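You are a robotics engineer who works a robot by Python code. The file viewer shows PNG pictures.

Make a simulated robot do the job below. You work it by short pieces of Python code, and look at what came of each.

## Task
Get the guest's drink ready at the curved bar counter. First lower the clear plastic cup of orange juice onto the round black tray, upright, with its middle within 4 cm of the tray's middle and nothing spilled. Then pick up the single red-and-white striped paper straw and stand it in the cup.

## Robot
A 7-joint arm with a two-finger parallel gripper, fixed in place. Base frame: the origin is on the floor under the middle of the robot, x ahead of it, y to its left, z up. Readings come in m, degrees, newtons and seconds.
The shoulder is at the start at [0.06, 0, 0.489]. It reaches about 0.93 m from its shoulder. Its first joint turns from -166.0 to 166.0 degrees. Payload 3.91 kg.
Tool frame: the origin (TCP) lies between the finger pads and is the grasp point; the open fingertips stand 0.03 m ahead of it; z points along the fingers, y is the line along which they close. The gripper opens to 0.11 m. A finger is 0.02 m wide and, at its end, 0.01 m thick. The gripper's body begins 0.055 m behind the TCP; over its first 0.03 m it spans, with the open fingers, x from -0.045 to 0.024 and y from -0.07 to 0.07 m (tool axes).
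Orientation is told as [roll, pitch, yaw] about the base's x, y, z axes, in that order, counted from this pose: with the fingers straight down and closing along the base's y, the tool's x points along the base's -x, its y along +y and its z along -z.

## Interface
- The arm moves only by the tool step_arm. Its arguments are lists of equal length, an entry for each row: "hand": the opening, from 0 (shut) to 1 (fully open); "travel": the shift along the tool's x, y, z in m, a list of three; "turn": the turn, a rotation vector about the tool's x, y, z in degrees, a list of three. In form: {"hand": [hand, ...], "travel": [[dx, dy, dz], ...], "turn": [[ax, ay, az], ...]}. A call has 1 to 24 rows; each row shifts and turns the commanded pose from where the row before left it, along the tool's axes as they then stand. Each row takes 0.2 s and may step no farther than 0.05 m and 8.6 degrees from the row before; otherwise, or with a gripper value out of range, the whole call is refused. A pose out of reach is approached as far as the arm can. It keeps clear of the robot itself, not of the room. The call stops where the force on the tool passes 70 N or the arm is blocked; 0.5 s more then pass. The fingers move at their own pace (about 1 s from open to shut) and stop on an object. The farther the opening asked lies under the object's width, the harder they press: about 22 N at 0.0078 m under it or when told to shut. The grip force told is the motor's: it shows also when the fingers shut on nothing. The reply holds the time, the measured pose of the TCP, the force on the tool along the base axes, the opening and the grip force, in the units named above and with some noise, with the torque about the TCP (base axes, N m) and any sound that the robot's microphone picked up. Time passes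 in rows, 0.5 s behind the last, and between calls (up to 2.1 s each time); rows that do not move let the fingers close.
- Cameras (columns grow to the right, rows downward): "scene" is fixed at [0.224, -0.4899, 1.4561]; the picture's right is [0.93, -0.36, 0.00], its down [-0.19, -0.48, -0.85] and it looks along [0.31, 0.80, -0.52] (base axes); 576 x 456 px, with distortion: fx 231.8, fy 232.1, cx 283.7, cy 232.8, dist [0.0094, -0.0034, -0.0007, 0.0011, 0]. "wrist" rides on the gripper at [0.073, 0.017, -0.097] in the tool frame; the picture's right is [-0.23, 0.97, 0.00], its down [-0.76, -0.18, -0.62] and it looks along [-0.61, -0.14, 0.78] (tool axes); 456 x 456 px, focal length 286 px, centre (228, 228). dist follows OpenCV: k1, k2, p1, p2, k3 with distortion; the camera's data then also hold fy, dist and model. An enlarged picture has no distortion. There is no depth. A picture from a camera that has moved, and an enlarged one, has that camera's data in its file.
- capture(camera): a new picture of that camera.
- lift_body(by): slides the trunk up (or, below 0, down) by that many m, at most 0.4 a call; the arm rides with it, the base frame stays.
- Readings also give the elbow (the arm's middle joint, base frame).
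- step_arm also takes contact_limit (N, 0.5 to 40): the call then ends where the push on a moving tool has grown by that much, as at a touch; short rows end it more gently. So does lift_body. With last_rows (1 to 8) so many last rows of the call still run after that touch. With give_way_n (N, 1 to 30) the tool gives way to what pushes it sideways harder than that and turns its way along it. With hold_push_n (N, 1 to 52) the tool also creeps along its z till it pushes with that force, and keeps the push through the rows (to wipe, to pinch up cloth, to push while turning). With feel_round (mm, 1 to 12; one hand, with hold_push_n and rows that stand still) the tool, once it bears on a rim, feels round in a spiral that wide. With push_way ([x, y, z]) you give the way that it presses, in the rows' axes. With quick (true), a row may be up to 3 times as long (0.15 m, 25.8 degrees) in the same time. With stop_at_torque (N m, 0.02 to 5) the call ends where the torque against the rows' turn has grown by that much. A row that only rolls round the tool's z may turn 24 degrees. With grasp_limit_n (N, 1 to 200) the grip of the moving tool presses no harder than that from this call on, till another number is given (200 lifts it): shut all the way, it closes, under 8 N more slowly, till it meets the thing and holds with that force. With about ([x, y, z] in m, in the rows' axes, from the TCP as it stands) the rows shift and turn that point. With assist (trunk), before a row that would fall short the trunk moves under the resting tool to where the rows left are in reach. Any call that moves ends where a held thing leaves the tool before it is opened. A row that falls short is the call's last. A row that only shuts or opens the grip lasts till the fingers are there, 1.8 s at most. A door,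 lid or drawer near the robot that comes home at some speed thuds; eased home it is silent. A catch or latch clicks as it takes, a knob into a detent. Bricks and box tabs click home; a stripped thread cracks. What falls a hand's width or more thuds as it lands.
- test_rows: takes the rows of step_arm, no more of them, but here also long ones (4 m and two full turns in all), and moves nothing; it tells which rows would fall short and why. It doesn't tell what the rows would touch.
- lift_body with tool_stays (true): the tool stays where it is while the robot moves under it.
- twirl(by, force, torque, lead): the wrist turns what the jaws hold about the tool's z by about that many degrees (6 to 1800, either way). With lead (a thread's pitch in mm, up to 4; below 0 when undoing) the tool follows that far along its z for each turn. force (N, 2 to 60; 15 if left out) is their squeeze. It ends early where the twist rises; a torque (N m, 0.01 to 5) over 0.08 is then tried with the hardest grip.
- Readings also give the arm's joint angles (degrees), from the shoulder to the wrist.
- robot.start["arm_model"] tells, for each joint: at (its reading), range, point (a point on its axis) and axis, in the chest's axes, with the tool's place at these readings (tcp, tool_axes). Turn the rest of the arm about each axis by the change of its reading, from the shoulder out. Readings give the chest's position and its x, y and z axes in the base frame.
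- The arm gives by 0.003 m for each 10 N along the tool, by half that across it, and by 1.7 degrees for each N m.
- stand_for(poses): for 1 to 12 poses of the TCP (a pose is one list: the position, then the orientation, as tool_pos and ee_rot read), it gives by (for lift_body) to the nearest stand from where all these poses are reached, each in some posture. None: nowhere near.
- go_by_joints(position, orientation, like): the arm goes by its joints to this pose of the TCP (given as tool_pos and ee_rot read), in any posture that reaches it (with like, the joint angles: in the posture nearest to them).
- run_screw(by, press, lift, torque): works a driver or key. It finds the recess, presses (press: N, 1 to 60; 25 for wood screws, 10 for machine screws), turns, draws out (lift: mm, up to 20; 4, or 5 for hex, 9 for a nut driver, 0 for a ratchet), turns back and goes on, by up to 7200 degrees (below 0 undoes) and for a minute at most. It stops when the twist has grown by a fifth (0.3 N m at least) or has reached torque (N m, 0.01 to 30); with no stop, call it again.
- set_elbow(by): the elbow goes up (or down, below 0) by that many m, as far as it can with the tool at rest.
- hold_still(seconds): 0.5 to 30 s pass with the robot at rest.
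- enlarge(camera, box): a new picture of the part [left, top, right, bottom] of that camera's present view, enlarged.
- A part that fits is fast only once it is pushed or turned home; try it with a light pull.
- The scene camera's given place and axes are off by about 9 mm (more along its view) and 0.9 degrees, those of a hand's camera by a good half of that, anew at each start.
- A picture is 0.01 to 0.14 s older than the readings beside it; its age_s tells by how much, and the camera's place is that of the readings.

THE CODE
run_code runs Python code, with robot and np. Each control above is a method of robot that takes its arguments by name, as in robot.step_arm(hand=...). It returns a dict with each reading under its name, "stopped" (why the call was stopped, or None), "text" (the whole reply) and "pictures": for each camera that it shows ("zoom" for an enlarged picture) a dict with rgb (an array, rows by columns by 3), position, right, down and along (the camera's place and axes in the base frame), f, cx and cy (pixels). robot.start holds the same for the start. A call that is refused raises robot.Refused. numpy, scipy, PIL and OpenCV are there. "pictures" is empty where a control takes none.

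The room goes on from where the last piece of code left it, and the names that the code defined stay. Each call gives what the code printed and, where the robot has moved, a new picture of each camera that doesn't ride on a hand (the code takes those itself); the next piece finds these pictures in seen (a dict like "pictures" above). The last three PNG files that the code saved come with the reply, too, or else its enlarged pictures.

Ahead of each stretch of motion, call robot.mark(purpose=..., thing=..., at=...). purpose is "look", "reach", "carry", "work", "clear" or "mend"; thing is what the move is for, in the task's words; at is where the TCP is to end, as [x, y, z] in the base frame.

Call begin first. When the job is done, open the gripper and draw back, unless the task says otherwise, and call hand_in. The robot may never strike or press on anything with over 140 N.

Request:
begin()

```text
The code runs in /workdir/runs/start0.
t: 0.0
tool_pos: [0.4392, -0.0918, 0.5074]
ee_rot: [0.0, 0.0, -0.1]
ft_force: [0.6, -0.8, 0.6]
ft_torque: [0.0, -0.01, 0.01]
gripper_width: 0.1098
grip_force: 0.1
joint angles: [37.5, 5.9, 25.5, 115.6, -2.9, 59.0, -10.6]
elbow: [0.1282, -0.0307, 0.8597]
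trunk travel left (down, up): [-0.044, 0.146]
chest position: [0.0008, -0.0002, 0.4871]
chest axes: [[1.0, 0.0, -0.0013], [0.0, 1.0, -0.0006], [0.0013, 0.0006, 1.0]]
at 0 s; pictures: scene
```

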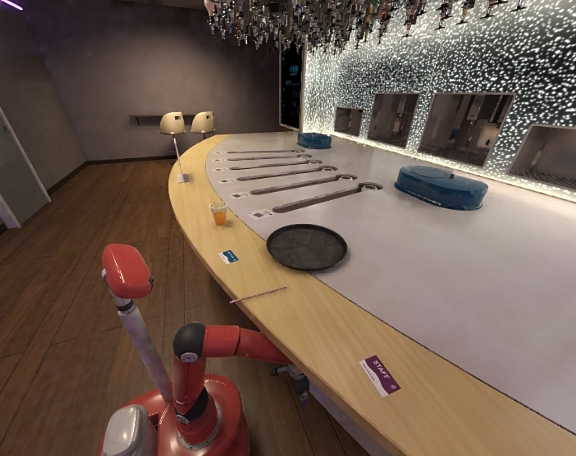

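```python
from PIL import Image
import json
s=robot.start
for k,v in s.items():
    if k not in('pictures',): print(k,':',v)
for k,p in s['pictures'].items():
    print(k,{a:b for a,b in p.items() if a!='rgb'})
c=robot.capture(camera='scene')
Image.fromarray(c['pictures']['scene']['rgb']).resize((1152,912),Image.LANCZOS).save('a.png')
w=robot.capture(camera='wrist')
print({a:b for a,b in w['pictures']['wrist'].items() if a!='rgb'})
Image.fromarray(w['pictures']['wrist']['rgb']).save('b.png')
z=robot.enlarge(camera='scene',box=[190,180,370,320])
print({a:b for a,b in z['pictures']['zoom'].items() if a!='rgb'},z['pictures']['zoom']['rgb'].shape)
Image.fromarray(z['pictures']['zoom']['rgb']).save('c.png')
```

```text
stopped : None
text : t: 0.0
tool_pos: [0.4392, -0.0918, 0.5074]
ee_rot: [0.0, 0.0, -0.1]
ft_force: [0.6, -0.8, 0.6]
ft_torque: [0.0, -0.01, 0.01]
gripper_width: 0.1098
grip_force: 0.1
joint angles: [37.5, 5.9, 25.5, 115.6, -2.9, 59.0, -10.6]
elbow: [0.1282, -0.0307, 0.8597]
trunk travel left (down, up): [-0.044, 0.146]
chest position: [0.0008, -0.0002, 0.4871]
chest axes: [[1.0, 0.0, -0.0013], [0.0, 1.0, -0.0006], [0.0013, 0.0006, 1.0]]
t : 0.0
tool_pos : [0.4392, -0.0918, 0.5074]
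ee_rot : [0.0, 0.0, -0.1]
ft_force : [0.6, -0.8, 0.6]
ft_torque : [0.0, -0.01, 0.01]
gripper_width : 0.1098
grip_force : 0.1
joint angles : [37.5, 5.9, 25.5, 115.6, -2.9, 59.0, -10.6]
elbow : [0.1282, -0.0307, 0.8597]
trunk travel left (down, up) : [-0.044, 0.146]
chest position : [0.0008, -0.0002, 0.4871]
chest axes : [[1.0, 0.0, -0.0013], [0.0, 1.0, -0.0006], [0.0013, 0.0006, 1.0]]
arm_model : {'at': [37.5, 5.89, 25.47, 115.63, -2.94, 59.05, -10.63], 'range': [[-164.0, 164.0], [-84.0, 118.0], [-147.0, 147.0], [2.0, 147.0], [-164.0, 164.0], [-115.0, 115.0], [-172.0, 172.0]], 'point': [[0.0596, -0.0002, -0.1672], [0.0593, -0.0003, 0.0003], [0.0683, -0.0074, 0.112], [0.1264, -0.0317, 0.3693], [0.2385, -0.0548, 0.3452], [0.4368, -0.0919, 0.2247], [0.4369, -0.0918, 0.1547]], 'axis': [[0.0013, 0.0006, -1.0], [0.6087, 0.7934, 0.0013], [0.0801, -0.0631, 0.9948], [0.2102, 0.9766, 0.045], [0.8439, -0.158, -0.5127], [0.1846, 0.9828, 0.0009], [0.002, 0.0006, -1.0]], 'slides': [False, False, False, False, False, False, False], 'tcp': [0.4372, -0.0918, 0.0197], 'tool_axes': [[-1.0, 0.0, -0.002], [0.0, 1.0, 0.0006], [0.002, 0.0006, -1.0]]}
scene {'position': array([ 0.224 , -0.4899,  1.4561]), 'right': array([ 0.9317, -0.3633,  0.    ]), 'down': array([-0.1887, -0.4838, -0.8546]), 'along': array([ 0.3105,  0.7962, -0.5193]), 'f': 231.8, 'cx': 283.7, 'cy': 232.8, 'fy': 232.1, 'dist': array([ 0.0094, -0.0034, -0.0007,  0.0011,  0.    ]), 'model': 'radial', 'age_s': 0.113}
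wrist {'position': array([ 0.3662, -0.0744,  0.6045]), 'right': array([ 0.2278,  0.9737, -0.001 ]), 'down': array([ 0.7617, -0.1774,  0.6232]), 'along': array([ 0.6066, -0.1426, -0.7821]), 'f': 286.0, 'cx': 228.0, 'cy': 228.0, 'age_s': 0.128}
{'position': array([ 0.3662, -0.0744,  0.6045]), 'right': array([ 0.2278,  0.9737, -0.001 ]), 'down': array([ 0.7617, -0.1774,  0.6232]), 'along': array([ 0.6066, -0.1426, -0.7821]), 'f': 286.0, 'cx': 228.0, 'cy': 228.0, 'age_s': 0.128}
{'position': array([ 0.224 , -0.4899,  1.4561]), 'right': array([ 0.9317, -0.3633,  0.    ]), 'down': array([-0.1887, -0.4838, -0.8546]), 'along': array([ 0.3105,  0.7962, -0.5193]), 'f': 742.9, 'cx': 300.1, 'cy': 172.1, 'age_s': 0.113} (454, 576, 3)
at 0 s; pictures: a.png, b.png, c.png
```

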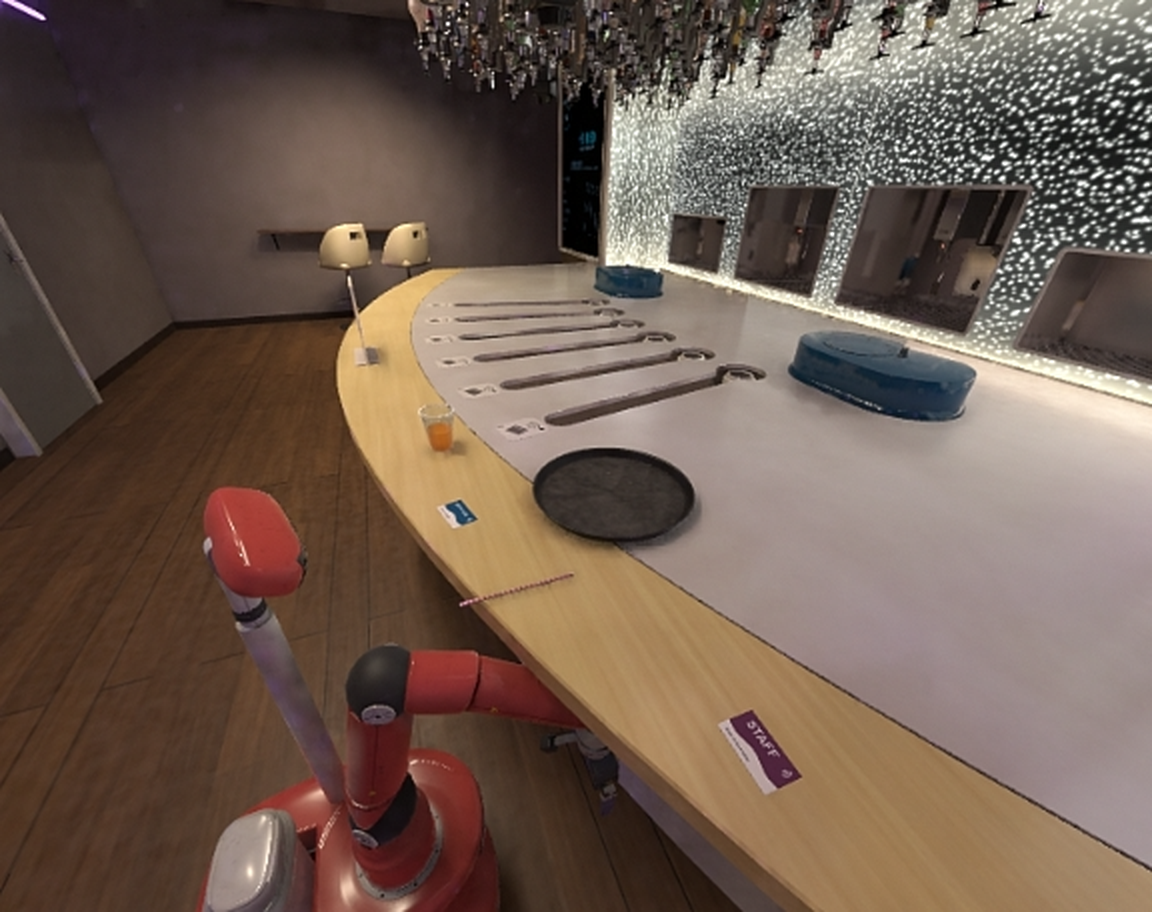

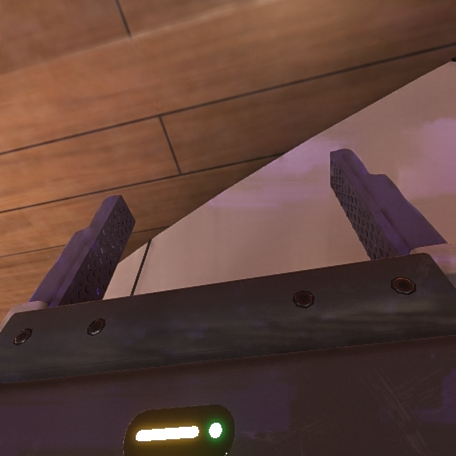

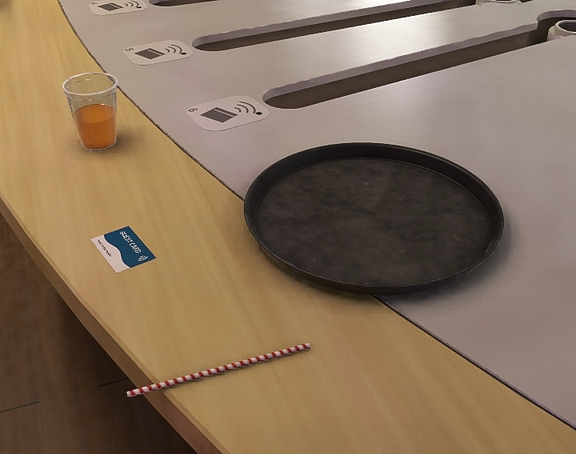

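```python
import cv2
from scipy.spatial.transform import Rotation as R
def zoom(cam,box,name,scale=2):
    z=robot.enlarge(camera=cam,box=box)['pictures']['zoom']
    im=Image.fromarray(z['rgb']); im.resize((im.width*scale,im.height*scale),Image.LANCZOS).save(name)
    print(name,z['f'],z['cx'],z['cy'],z['rgb'].shape)
    return z
def ray(p,u,v):
    if 'dist' in p and p.get('dist') is not None:
        K=np.array([[p['f'],0,p['cx']],[0,p.get('fy',p['f']),p['cy']],[0,0,1]])
        x,y=cv2.undistortPoints(np.array([[[u,v]]],float),K,np.array(p['dist']))[0,0]
    else:
        x,y=(u-p['cx'])/p['f'],(v-p['cy'])/p['f']
    d=p['along']+x*p['right']+y*p['down']
    return d/np.linalg.norm(d)
def onz(p,u,v,z):
    d=ray(p,u,v);return p['position']+d*(z-p['position'][2])/d[2]
def proj(p,X):
    d=np.asarray(X)-p['position']
    x,y,z=d@p['right'],d@p['down'],d@p['along']
    return np.stack([p['cx']+p['f']*x/z,p['cy']+p.get('fy',p['f'])*y/z],-1)
zc=zoom('scene',[195,192,245,232],'a.png')
zk=zoom('scene',[205,237,255,277],'b.png')
zs=zoom('scene',[220,265,300,325],'c.png')
```

```text
a.png 2635.4 1011.8 462.7 (454, 576, 3)
b.png 2635.4 898.4 -47.5 (454, 576, 3)
c.png 1668.6 458.8 -219.8 (454, 576, 3)
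at 0 s; pictures: a.png, b.png, c.png
```

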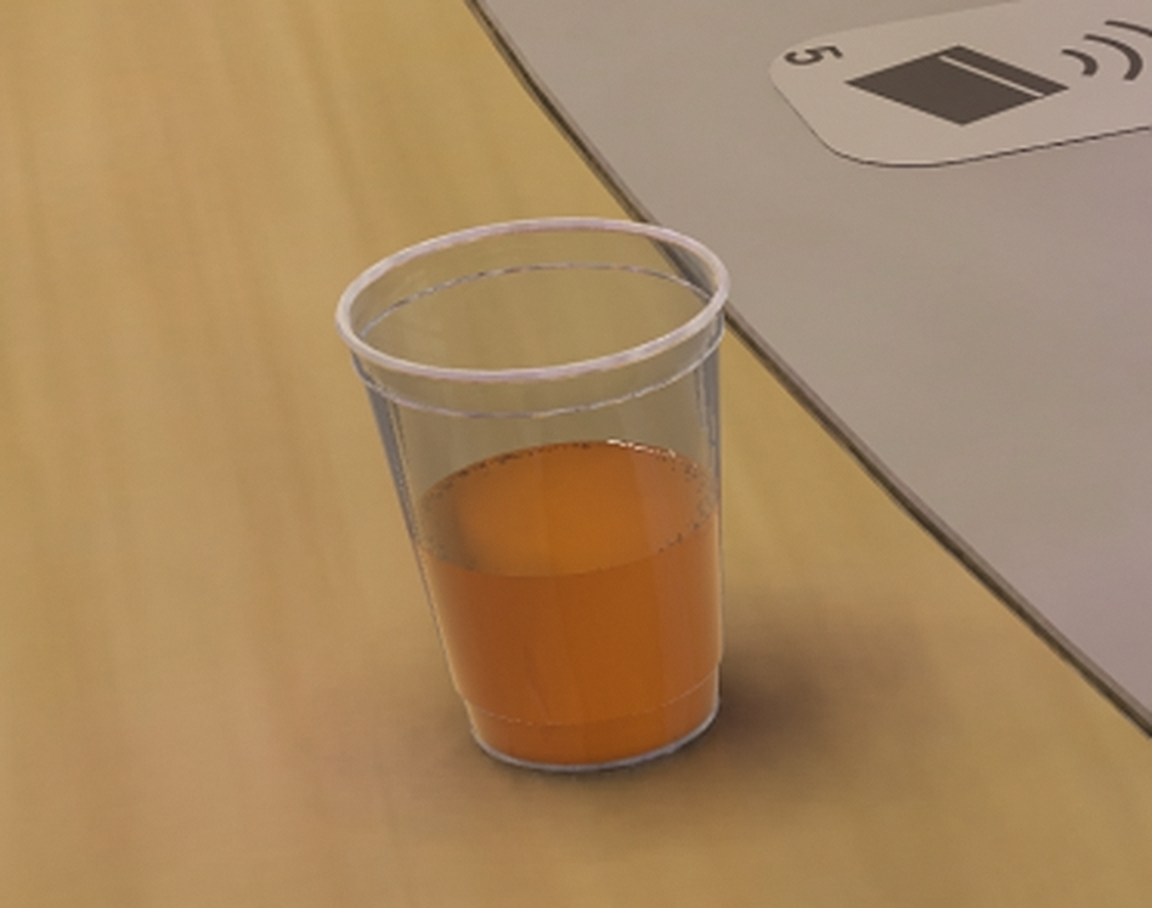

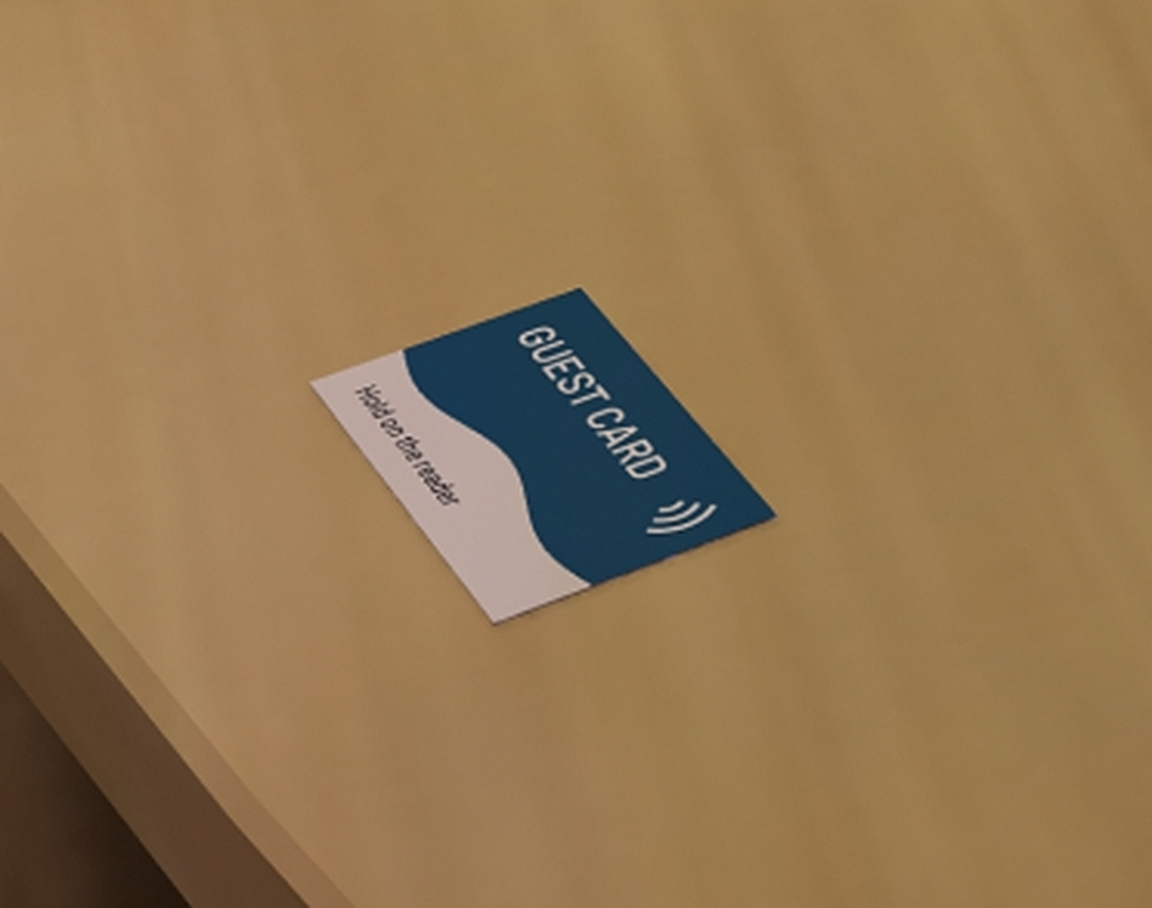

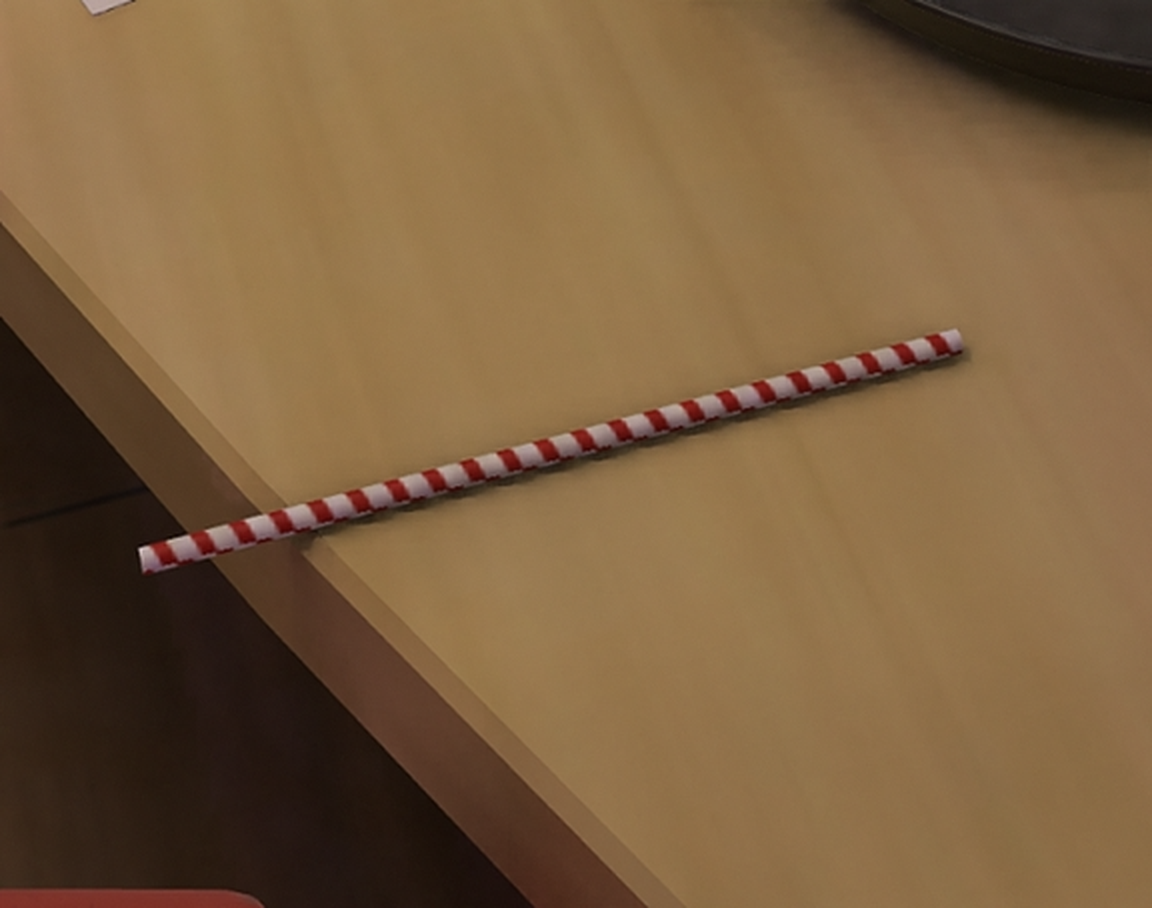

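```python
def P2(u,v,s=2): return ((u+0.5)/s-0.5,(v+0.5)/s-0.5)
cor=[(310,382),(581,288),(777,516),(494,624)]
for zz in [0.85,0.9,0.95,1.0]:
    P=[onz(zk,*P2(*c),zz) for c in cor]
    print(zz,[round(np.linalg.norm(P[i]-P[(i+1)%4]),4) for i in range(4)],np.mean(P,0))
    a,b=onz(zs,*P2(141,561),zz+.003),onz(zs,*P2(962,340),zz+.003)
    print('  straw',a,b,np.linalg.norm(a-b))
zst=zoom('scene',[345,345,415,405],'a.png')
za=zoom('scene',[160,300,340,440],'b.png')
zt=zoom('scene',[255,210,360,290],'c.png')
```

```text
0.85 [np.float64(0.0556), np.float64(0.0889), np.float64(0.0558), np.float64(0.0893)] [0.29258211 0.34157291 0.85      ]
  straw [0.25277362 0.08240219 0.853     ] [0.45783718 0.07935316 0.853     ] 0.20508622511533955
0.9 [np.float64(0.0511), np.float64(0.0816), np.float64(0.0512), np.float64(0.082)] [0.28692445 0.27298085 0.9       ]
  straw [0.25038815 0.03495549 0.903     ] [0.43845091 0.03215923 0.903     ] 0.18808355349244624
0.95 [np.float64(0.0465), np.float64(0.0742), np.float64(0.0466), np.float64(0.0746)] [0.2812668 0.2043888 0.95     ]
  straw [ 0.24800267 -0.01249122  0.953     ] [ 0.41906464 -0.0150347   0.953     ] 0.17108088186955292
1.0 [np.float64(0.0419), np.float64(0.0669), np.float64(0.042), np.float64(0.0672)] [0.27560914 0.13579674 1.        ]
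  straw [ 0.24561719 -0.05993793  1.003     ] [ 0.39967837 -0.06222863  1.003     ] 0.15407821024665957
a.png 1763.0 -440.0 -849.2 (454, 576, 3)
b.png 742.9 396.0 -210.8 (454, 576, 3)
c.png 1273.3 157.5 132.9 (454, 576, 3)
at 0 s; pictures: a.png, b.png, c.png
```

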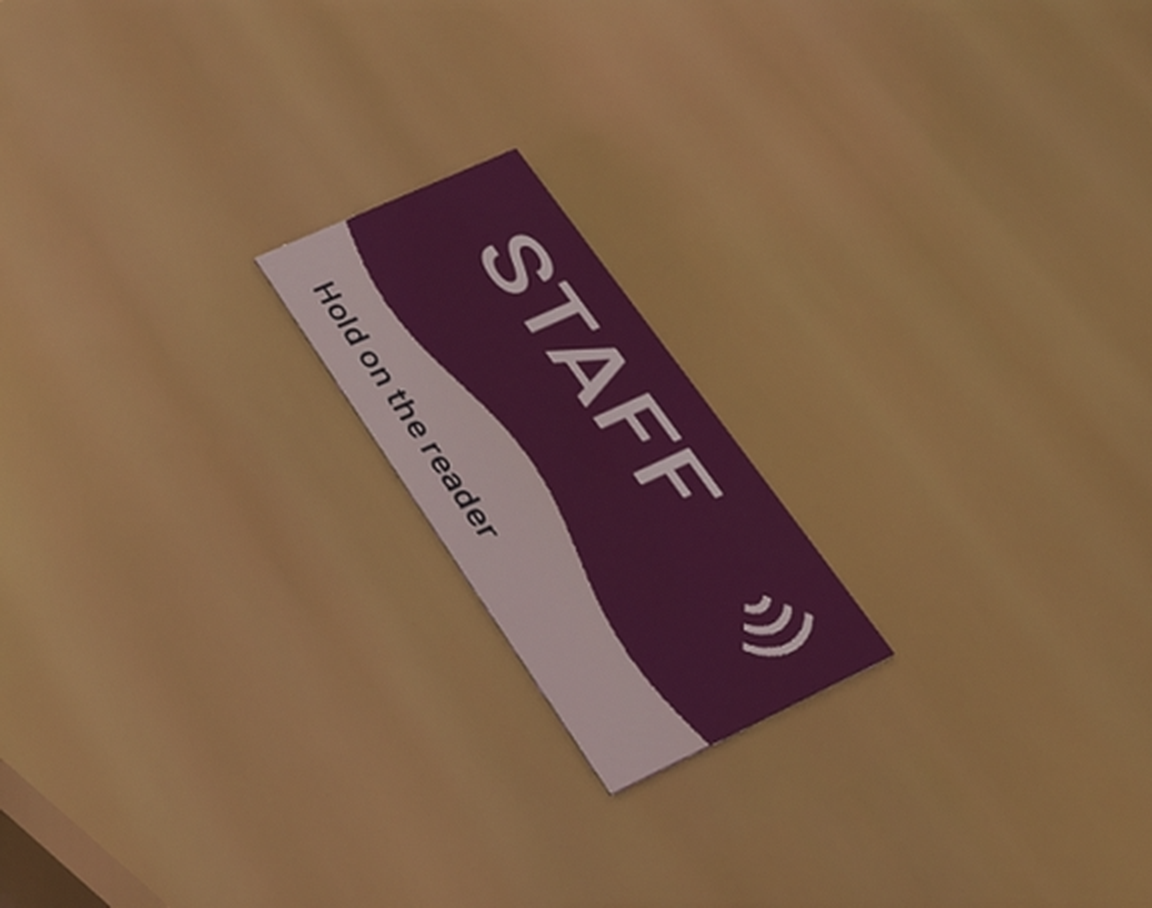

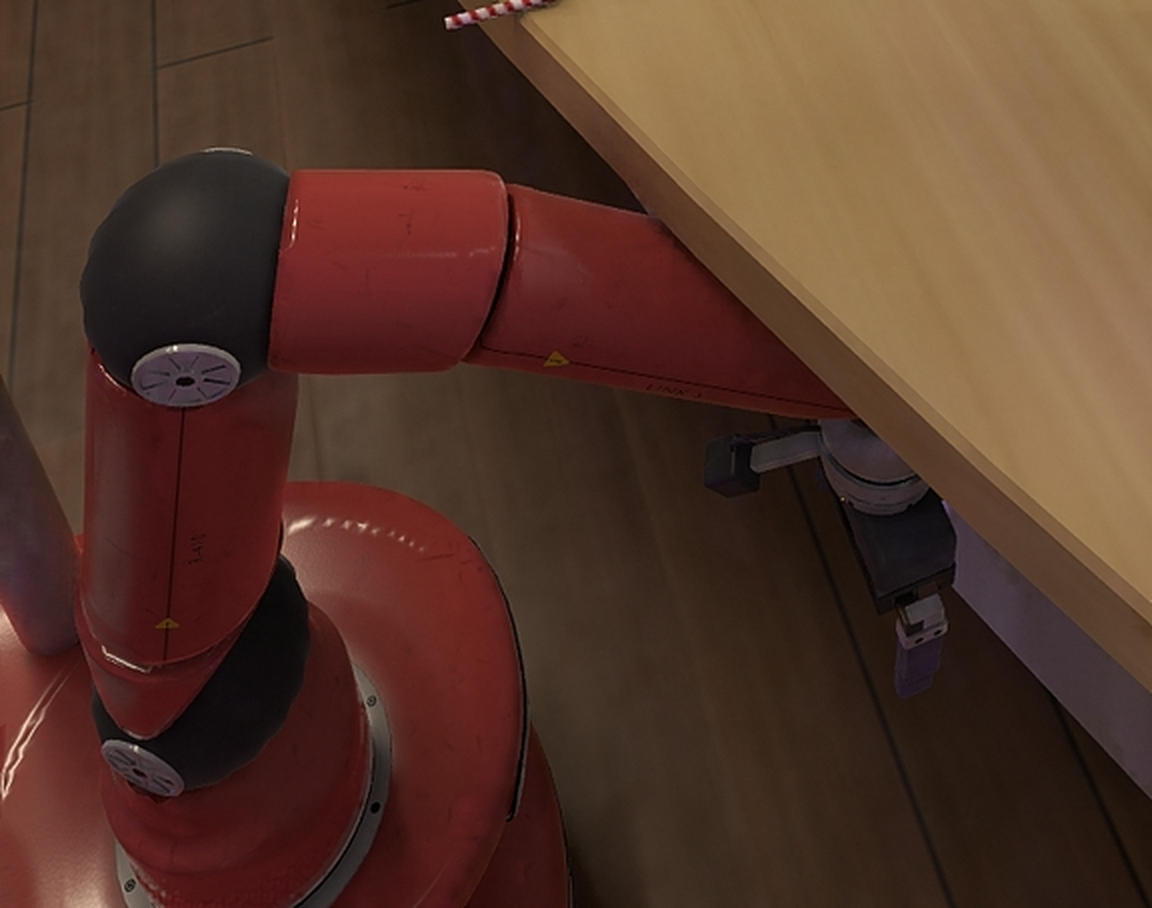

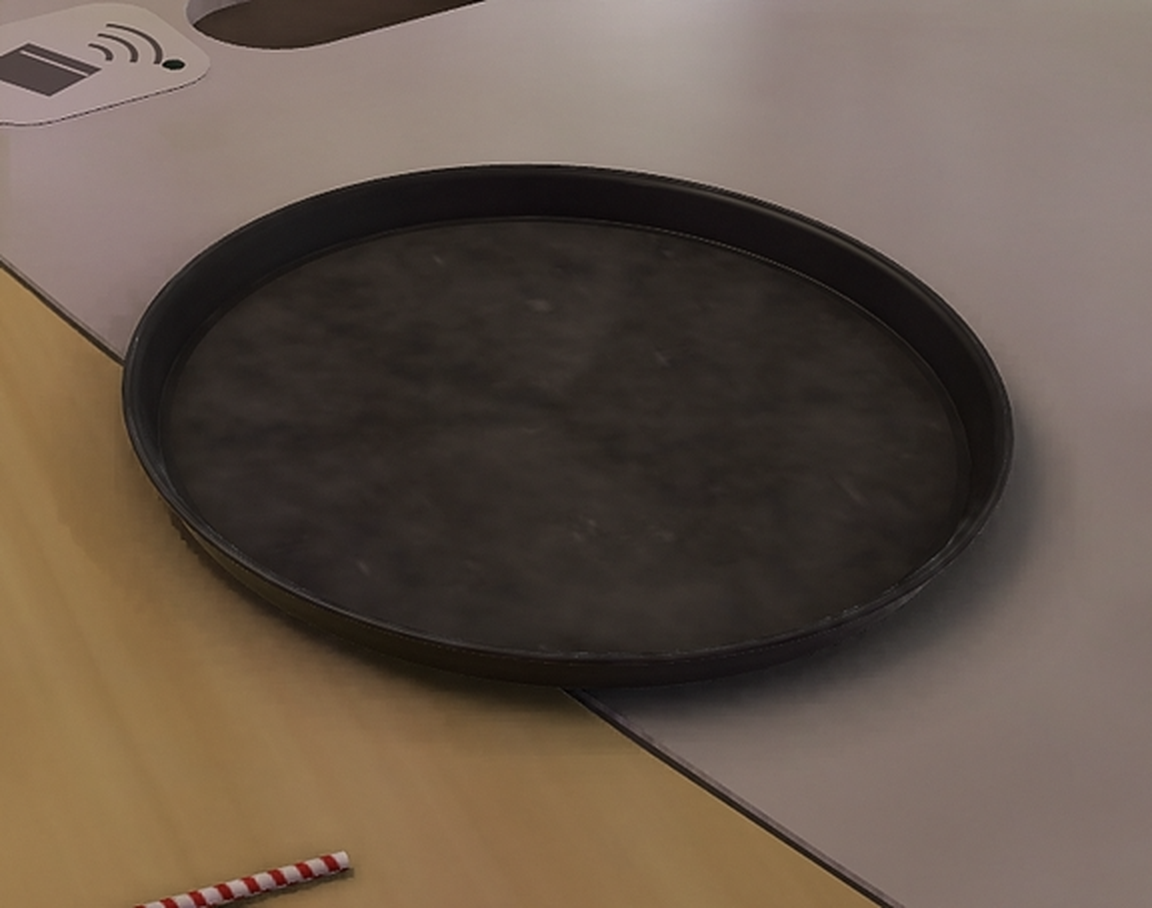

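```python
np.set_printoptions(precision=4,suppress=True,linewidth=160)
H=0.873
cor=[(254,258),(516,149),(894,653),(611,794)]
for zz in [0.85,H,0.9]:
    P=[onz(zst,*P2(*c),zz) for c in cor]
    print(zz,[round(np.linalg.norm(P[i]-P[(i+1)%4]),4) for i in range(4)],np.mean(P,0))
sc=c['pictures']['scene'] if isinstance(c,dict) else robot.capture(camera='scene')['pictures']['scene']
sc=robot.capture(camera='scene')['pictures']['scene']
print('edge top')
for p,uv in [(zk,(0,485)),(zk,(352,905)),(zs,(0,190)),(zs,(330,540)),(zs,(685,905)),(za,(535,15)),(za,(700,190)),(za,(1150,600)),(zst,(0,760)),(zst,(165,905))]:
    print(onz(p,*P2(*uv),H))
print('edge lower bevel')
for p,uv in [(zk,(0,530)),(zk,(308,905)),(zs,(0,222)),(zs,(303,550)),(zs,(648,905)),(za,(520,22)),(za,(690,200)),(za,(1150,620)),(zst,(0,808)),(zst,(110,905))]:
    print(onz(p,*P2(*uv),H-0.004))
print('edge bottom')
for p,uv in [(zk,(0,660)),(zk,(190,905)),(zs,(0,318)),(zs,(215,562)),(zs,(535,905)),(za,(465,5)),(za,(655,215)),(za,(1150,692))]:
    print(onz(p,*P2(*uv),H-0.03),onz(p,*P2(*uv),H-0.04),onz(p,*P2(*uv),H-0.05))
print('far edge')
for uv in [(380,495),(355,445),(340,400),(337,370),(345,335)]:
    print(onz(sc,*P2(*uv),H))
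from scipy.optimize import least_squares
def fitc(P):
    P=np.array(P)[:,:2]
    r=least_squares(lambda x:np.linalg.norm(P-x[:2],axis=1)-x[2],[*P.mean(0),0.05]);return r.x,np.abs(r.fun).max()
tr=[(122,390),(160,290),(260,213),(400,173),(520,163),(680,178),(830,230),(950,310),(1014,430),(980,530),(870,610),(720,652),(580,661),(430,645),(280,590),(170,505)]
for dz in [0.015,0.025,0.03]:
    print('tray',dz,fitc([onz(zt,*P2(*uv),H+dz) for uv in tr]))
cb=[(472,735),(500,760),(540,770),(580,772),(630,765),(680,746),(712,722),(720,703)]
print('cup base',fitc([onz(zc,*P2(*uv),H) for uv in cb]))
cr=[(335,320),(360,275),(430,238),(500,220),(570,215),(650,222),(710,245),(733,283),(715,322),(650,358),(570,378),(500,383),(420,376),(360,353)]
for dz in [0.08,0.09,0.1,0.11]:
    print('rim',dz,fitc([onz(zc,*P2(*uv),H+dz) for uv in cr]))
```

```text
0.85 [np.float64(0.0555), np.float64(0.0882), np.float64(0.0555), np.float64(0.0885)] [ 0.56   -0.2836  0.85  ]
0.873 [np.float64(0.0534), np.float64(0.0849), np.float64(0.0534), np.float64(0.0852)] [ 0.5472 -0.2915  0.873 ]
0.9 [np.float64(0.0509), np.float64(0.0809), np.float64(0.0509), np.float64(0.0812)] [ 0.5322 -0.3007  0.9   ]
edge top
[0.1974 0.3344 0.873 ]
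[0.2405 0.1982 0.873 ]
[0.2399 0.1999 0.873 ]
[0.2929 0.054  0.873 ]
[ 0.3384 -0.0667  0.873 ]
[0.2949 0.0531 0.873 ]
[ 0.3411 -0.0748  0.873 ]
[ 0.4374 -0.2916  0.873 ]
[ 0.4391 -0.2973  0.873 ]
[ 0.4507 -0.3219  0.873 ]
edge lower bevel
[0.196  0.3263 0.869 ]
[0.2339 0.2056 0.869 ]
[0.2383 0.1924 0.869 ]
[0.287  0.0571 0.869 ]
[ 0.3322 -0.0611  0.869 ]
[0.2872 0.055  0.869 ]
[ 0.3361 -0.0753  0.869 ]
[ 0.4353 -0.2957  0.869 ]
[ 0.437  -0.3014  0.869 ]
[ 0.4449 -0.3178  0.869 ]
edge bottom
[0.1913 0.3231 0.843 ] [0.1908 0.3364 0.833 ] [0.1902 0.3496 0.823 ]
[0.2155 0.2437 0.843 ] [0.2154 0.2556 0.833 ] [0.2153 0.2676 0.823 ]
[0.2338 0.1861 0.843 ] [0.2339 0.1972 0.833 ] [0.2341 0.2082 0.823 ]
[0.2695 0.0852 0.843 ] [0.2703 0.0946 0.833 ] [0.271 0.104 0.823]
[ 0.3146 -0.0333  0.843 ] [ 0.316  -0.0259  0.833 ] [ 0.3175 -0.0184  0.823 ]
[0.2649 0.1017 0.843 ] [0.2656 0.1113 0.833 ] [0.2663 0.121  0.823 ]
[ 0.3234 -0.0586  0.843 ] [ 0.325  -0.0516  0.833 ] [ 0.3266 -0.0445  0.823 ]
[ 0.432  -0.3068  0.843 ] [ 0.4354 -0.3038  0.833 ] [ 0.4387 -0.3008  0.823 ]
far edge
[0.1437 0.4402 0.873 ]
[0.0922 0.705  0.873 ]
[0.0476 1.039  0.873 ]
[0.0299 1.3416 0.873 ]
[0.0487 1.8269 0.873 ]
tray 0.015 (array([0.6239, 0.2667, 0.1761]), np.float64(0.003205258466548594))
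tray 0.025 (array([0.6169, 0.2533, 0.173 ]), np.float64(0.003148837790707182))
tray 0.03 (array([0.6133, 0.2467, 0.1715]), np.float64(0.0031206274547523616))
cup base (array([0.3031, 0.6102, 0.0277]), np.float64(0.000179359607351888))
rim 0.08 (array([0.3086, 0.6634, 0.0456]), np.float64(0.0016406896856890826))
rim 0.09 (array([0.3069, 0.6405, 0.0447]), np.float64(0.0016080780814265797))
rim 0.1 (array([0.3052, 0.6176, 0.0438]), np.float64(0.0015754664775528907))
rim 0.11 (array([0.3035, 0.5947, 0.0428]), np.float64(0.0015428548733290512))
at 0 s; pictures: none, as the robot has not moved
```

```python
wp=robot.capture(camera='wrist')['pictures']['wrist']
for uv in [(150,240),(280,157),(450,62)]: print('ped',onz(wp,*uv,0))
for uv in [(955,590),(1150,795)]: print('ped scene',onz(za,*P2(*uv),0))
def ony(p,u,v,y):
    d=ray(p,u,v);return p['position']+d*(y-p['position'][1])/d[1]
for n,uv in [('head',(255,540)),('headfront',(305,570)),('headtop',(235,490)),('neck',(250,610)),('polebase',(335,790)),('elbow',(380,680))]:
    print(n,ony(sc,*P2(*uv),0 if n!='elbow' else -0.031))
AM=robot.start['arm_model']
q0=np.array(AM['at']);PT=np.array(AM['point']);AX=np.array(AM['axis']);AX/=np.linalg.norm(AX,axis=1)[:,None]
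RNG=np.array(AM['range']);TCP0=np.array(AM['tcp']);TA=np.array(AM['tool_axes']).T
CH0=np.array(robot.start['chest position']);CA=np.array(robot.start['chest axes']).T
def fk(q,lift=0):
    Rm=np.eye(3);t=np.zeros(3);pts=[];axs=[]
    for i in range(7):
        pts.append(Rm@PT[i]+t);axs.append(Rm@AX[i])
        Ri=R.from_rotvec(AX[i]*np.radians(q[i]-q0[i])).as_matrix()
        t=t+Rm@(PT[i]-Ri@PT[i]);Rm=Rm@Ri
    o=CH0+[0,0,lift]
    return CA@(Rm@TCP0+t)+o,CA@Rm@TA,np.array(pts)@CA.T+o,np.array(axs)@CA.T
print(fk(q0));print(fk(np.zeros(7)))
r=robot.test_rows(hand=[1],travel=[[0.1,0.03,0.1]],turn=[[0,0,0]]);print(r)
print([m for m in dir(robot) if not m.startswith('_')])
zb=zoom('scene',[60,230,330,456],'a.png')
```

```text
ped [ 0.8273 -0.4069  0.    ]
ped [ 0.6623 -0.0238  0.    ]
ped [0.5465 0.3038 0.    ]
ped scene [0.5996 0.0752 0.    ]
ped scene [ 0.6783 -0.1162  0.    ]
head [0.0474 0.     1.1231]
headfront [0.0817 0.     1.0667]
headtop [0.0496 0.     1.1885]
neck [0.0128 0.     1.0271]
polebase [0.0039 0.     0.6054]
elbow [ 0.1261 -0.031   0.8749]
(array([ 0.438 , -0.092 ,  0.5063]), array([[-1.    ,  0.    ,  0.0007],
       [-0.    ,  1.    ,  0.    ],
       [-0.0007,  0.    , -1.    ]]), array([[ 0.0602, -0.0005,  0.3198],
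       [ 0.0601, -0.0005,  0.4873],
       [ 0.0692, -0.0075,  0.599 ],
       [ 0.1277, -0.0317,  0.8563],
       [ 0.2397, -0.0548,  0.832 ],
       [ 0.4379, -0.092 ,  0.7113],
       [ 0.4379, -0.0919,  0.6413]]), array([[ 0.    ,  0.    , -1.    ],
       [ 0.6087,  0.7934,  0.    ],
       [ 0.0814, -0.0625,  0.9947],
       [ 0.2103,  0.9766,  0.0441],
       [ 0.8432, -0.1583, -0.5137],
       [ 0.1846,  0.9828,  0.0001],
       [ 0.0007, -0.    , -1.    ]]))
(array([ 0.0601, -0.0006,  1.4123]), array([[ 1.    ,  0.0002, -0.0001],
       [-0.0002,  1.    ,  0.    ],
       [ 0.0001, -0.    ,  1.    ]]), array([[ 0.0602, -0.0005,  0.3198],
       [ 0.0601, -0.0005,  0.4873],
       [ 0.0601, -0.0006,  0.5996],
       [ 0.0982, -0.0005,  0.8618],
       [ 0.0601, -0.0006,  0.9724],
       [ 0.0601, -0.0006,  1.2073],
       [ 0.0602, -0.0005,  1.2773]]), array([[ 0.    ,  0.    , -1.    ],
       [-0.0001,  1.    ,  0.    ],
       [ 0.    , -0.    ,  1.    ],
       [ 0.    ,  1.    ,  0.    ],
       [-0.0001, -0.    ,  1.    ],
       [ 0.0001,  1.    ,  0.0001],
       [-0.0001,  0.    ,  1.    ]]))
{'stopped': None, 'text': 'every row is in reach', 'every row is in reach': '', 'pictures': {}}
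['Refused', 'start']
a.png 467.1 466.6 5.5 (454, 576, 3)
at 0 s; pictures: scene, a.png
```

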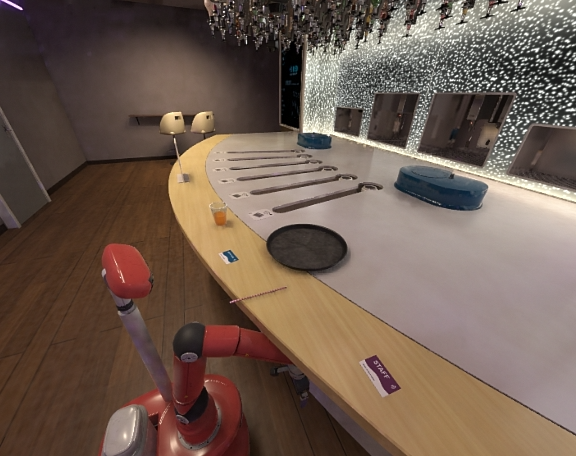

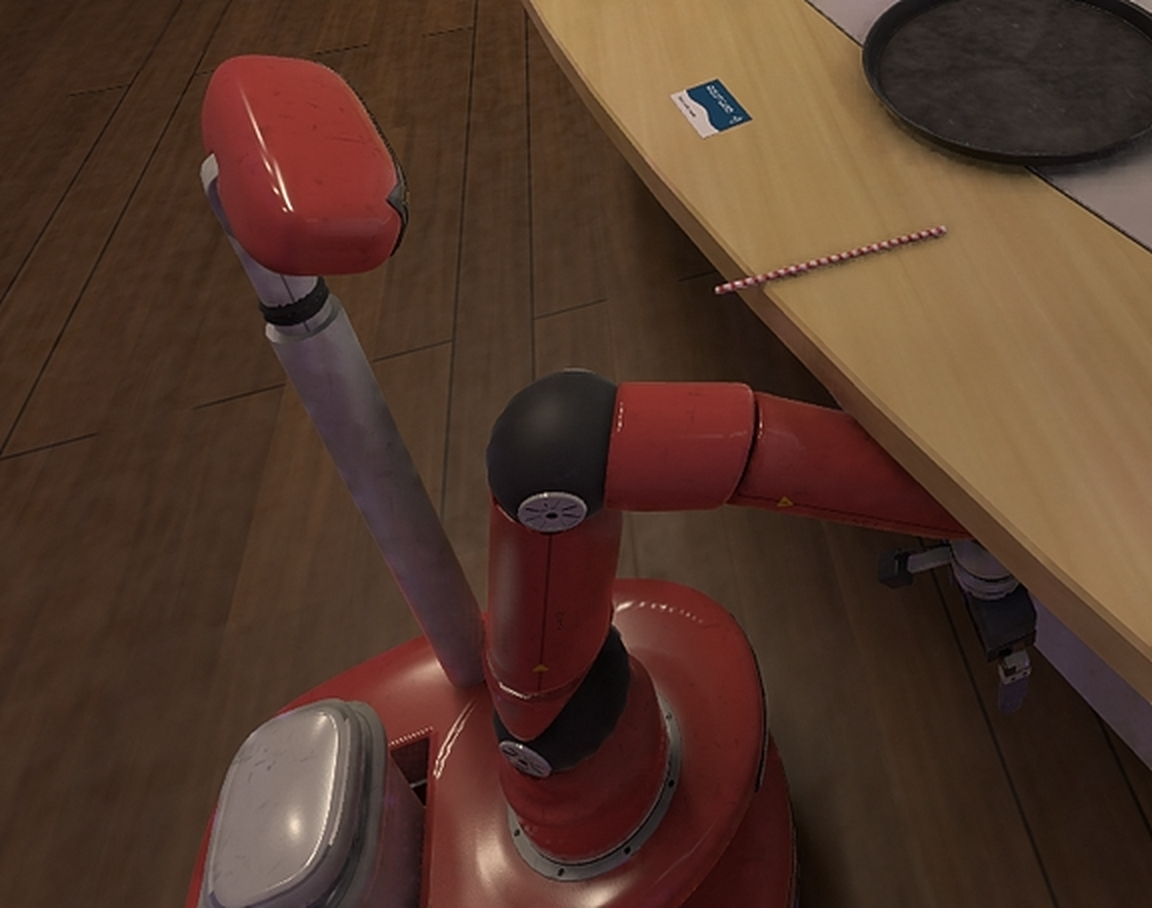

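```python
for z in [0.2,0.25,0.3,0.33]:
    print(z,'polebase',onz(zb,*P2(472,672),z),'ring',fitc([onz(zb,*P2(*uv),z) for uv in [(510,825),(530,865),(580,882),(640,860),(678,790),(678,730)]]),
      'body',[onz(zb,*P2(*uv),z)[:2] for uv in [(640,578),(720,620),(765,720),(760,830)]])
for y in [0.1,0.15,0.2]:
    print(y)
    for n,uv in [('head',(305,165)),('headfront',(408,205)),('headtop',(270,57)),('headbot',(320,275)),('neck',(297,305)),('pole',(400,540)),('polebase',(472,672))]:
        print('  ',n,ony(zb,*P2(*uv),y))
zh=zoom('scene',[85,235,185,325],'a.png')
# overlay arm model
im=np.array(Image.fromarray(za['rgb']).resize((1152,908),Image.LANCZOS))
p,Rm,pts,axs=fk(q0)
def dot(im,cam,X,col=(0,255,0),s=2,r=4):
    u=(proj(cam,X)+0.5)*s-0.5;cv2.circle(im,(int(round(u[0])),int(round(u[1]))),r,col,-1)
for X in pts:dot(im,za,X)
for k in [0.03,0.04,0.05,0.06]:
    dot(im,za,pts[3]-k*axs[3],(255,255,0));dot(im,za,pts[3]+k*axs[3],(255,255,0));dot(im,za,pts[1]-k*axs[1],(255,255,0))
p=np.array(robot.start['tool_pos'])
for t in [(0.01,-0.065,0.03),(-0.01,-0.065,0.03),(0.073,0.017,-0.097)]:dot(im,za,p+Rm@t,(0,255,255))
Image.fromarray(im).save('b.png')
```

```text
0.2 polebase [-0.0928  0.2186  0.2   ] ring (array([0.041 , 0.0541, 0.0898]), np.float64(0.0039026988318770356)) body [array([0.1068, 0.2571]), array([0.1942, 0.1687]), array([0.2231, 0.0426]), array([ 0.1962, -0.0542])]
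0.25 polebase [-0.0802  0.1904  0.25  ] ring (array([0.0483, 0.0324, 0.0862]), np.float64(0.0037473489866424042)) body [array([0.1114, 0.2274]), array([0.1954, 0.1425]), array([0.2231, 0.0214]), array([ 0.1973, -0.0715])]
0.3 polebase [-0.0676  0.1622  0.3   ] ring (array([0.0555, 0.0108, 0.0826]), np.float64(0.0035919991405539975)) body [array([0.1161, 0.1977]), array([0.1966, 0.1163]), array([0.2231, 0.0002]), array([ 0.1984, -0.0889])]
0.33 polebase [-0.06    0.1452  0.33  ] ring (array([ 0.0599, -0.0022,  0.0805]), np.float64(0.0034987892254677994)) body [array([0.1189, 0.1798]), array([0.1973, 0.1006]), array([ 0.2232, -0.0125]), array([ 0.1991, -0.0993])]
0.1
   head [0.0107 0.1    1.0512]
   headfront [0.0583 0.1    0.9999]
   headtop [0.0176 0.1    1.1351]
   headbot [-0.009   0.1     0.9568]
   neck [-0.0299  0.1     0.935 ]
   pole [-0.0415  0.1     0.6458]
   polebase [-0.0398  0.1     0.4102]
0.15
   head [-0.0074  0.15    1.0169]
   headfront [0.0443 0.15   0.9613]
   headtop [0.0001 0.15   1.1079]
   headbot [-0.0287  0.15    0.9145]
   neck [-0.0514  0.15    0.8908]
   pole [-0.064   0.15    0.5772]
   polebase [-0.0622  0.15    0.3216]
0.2
   head [-0.0254  0.2     0.9826]
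   headfront [0.0302 0.2    0.9226]
   headtop [-0.0174  0.2     1.0807]
   headbot [-0.0484  0.2     0.8722]
   neck [-0.0729  0.2     0.8467]
   pole [-0.0865  0.2     0.5085]
   polebase [-0.0845  0.2     0.2329]
a.png 1172.6 1038.9 -11.3 (454, 576, 3)
at 0 s; pictures: a.png, b.png
```

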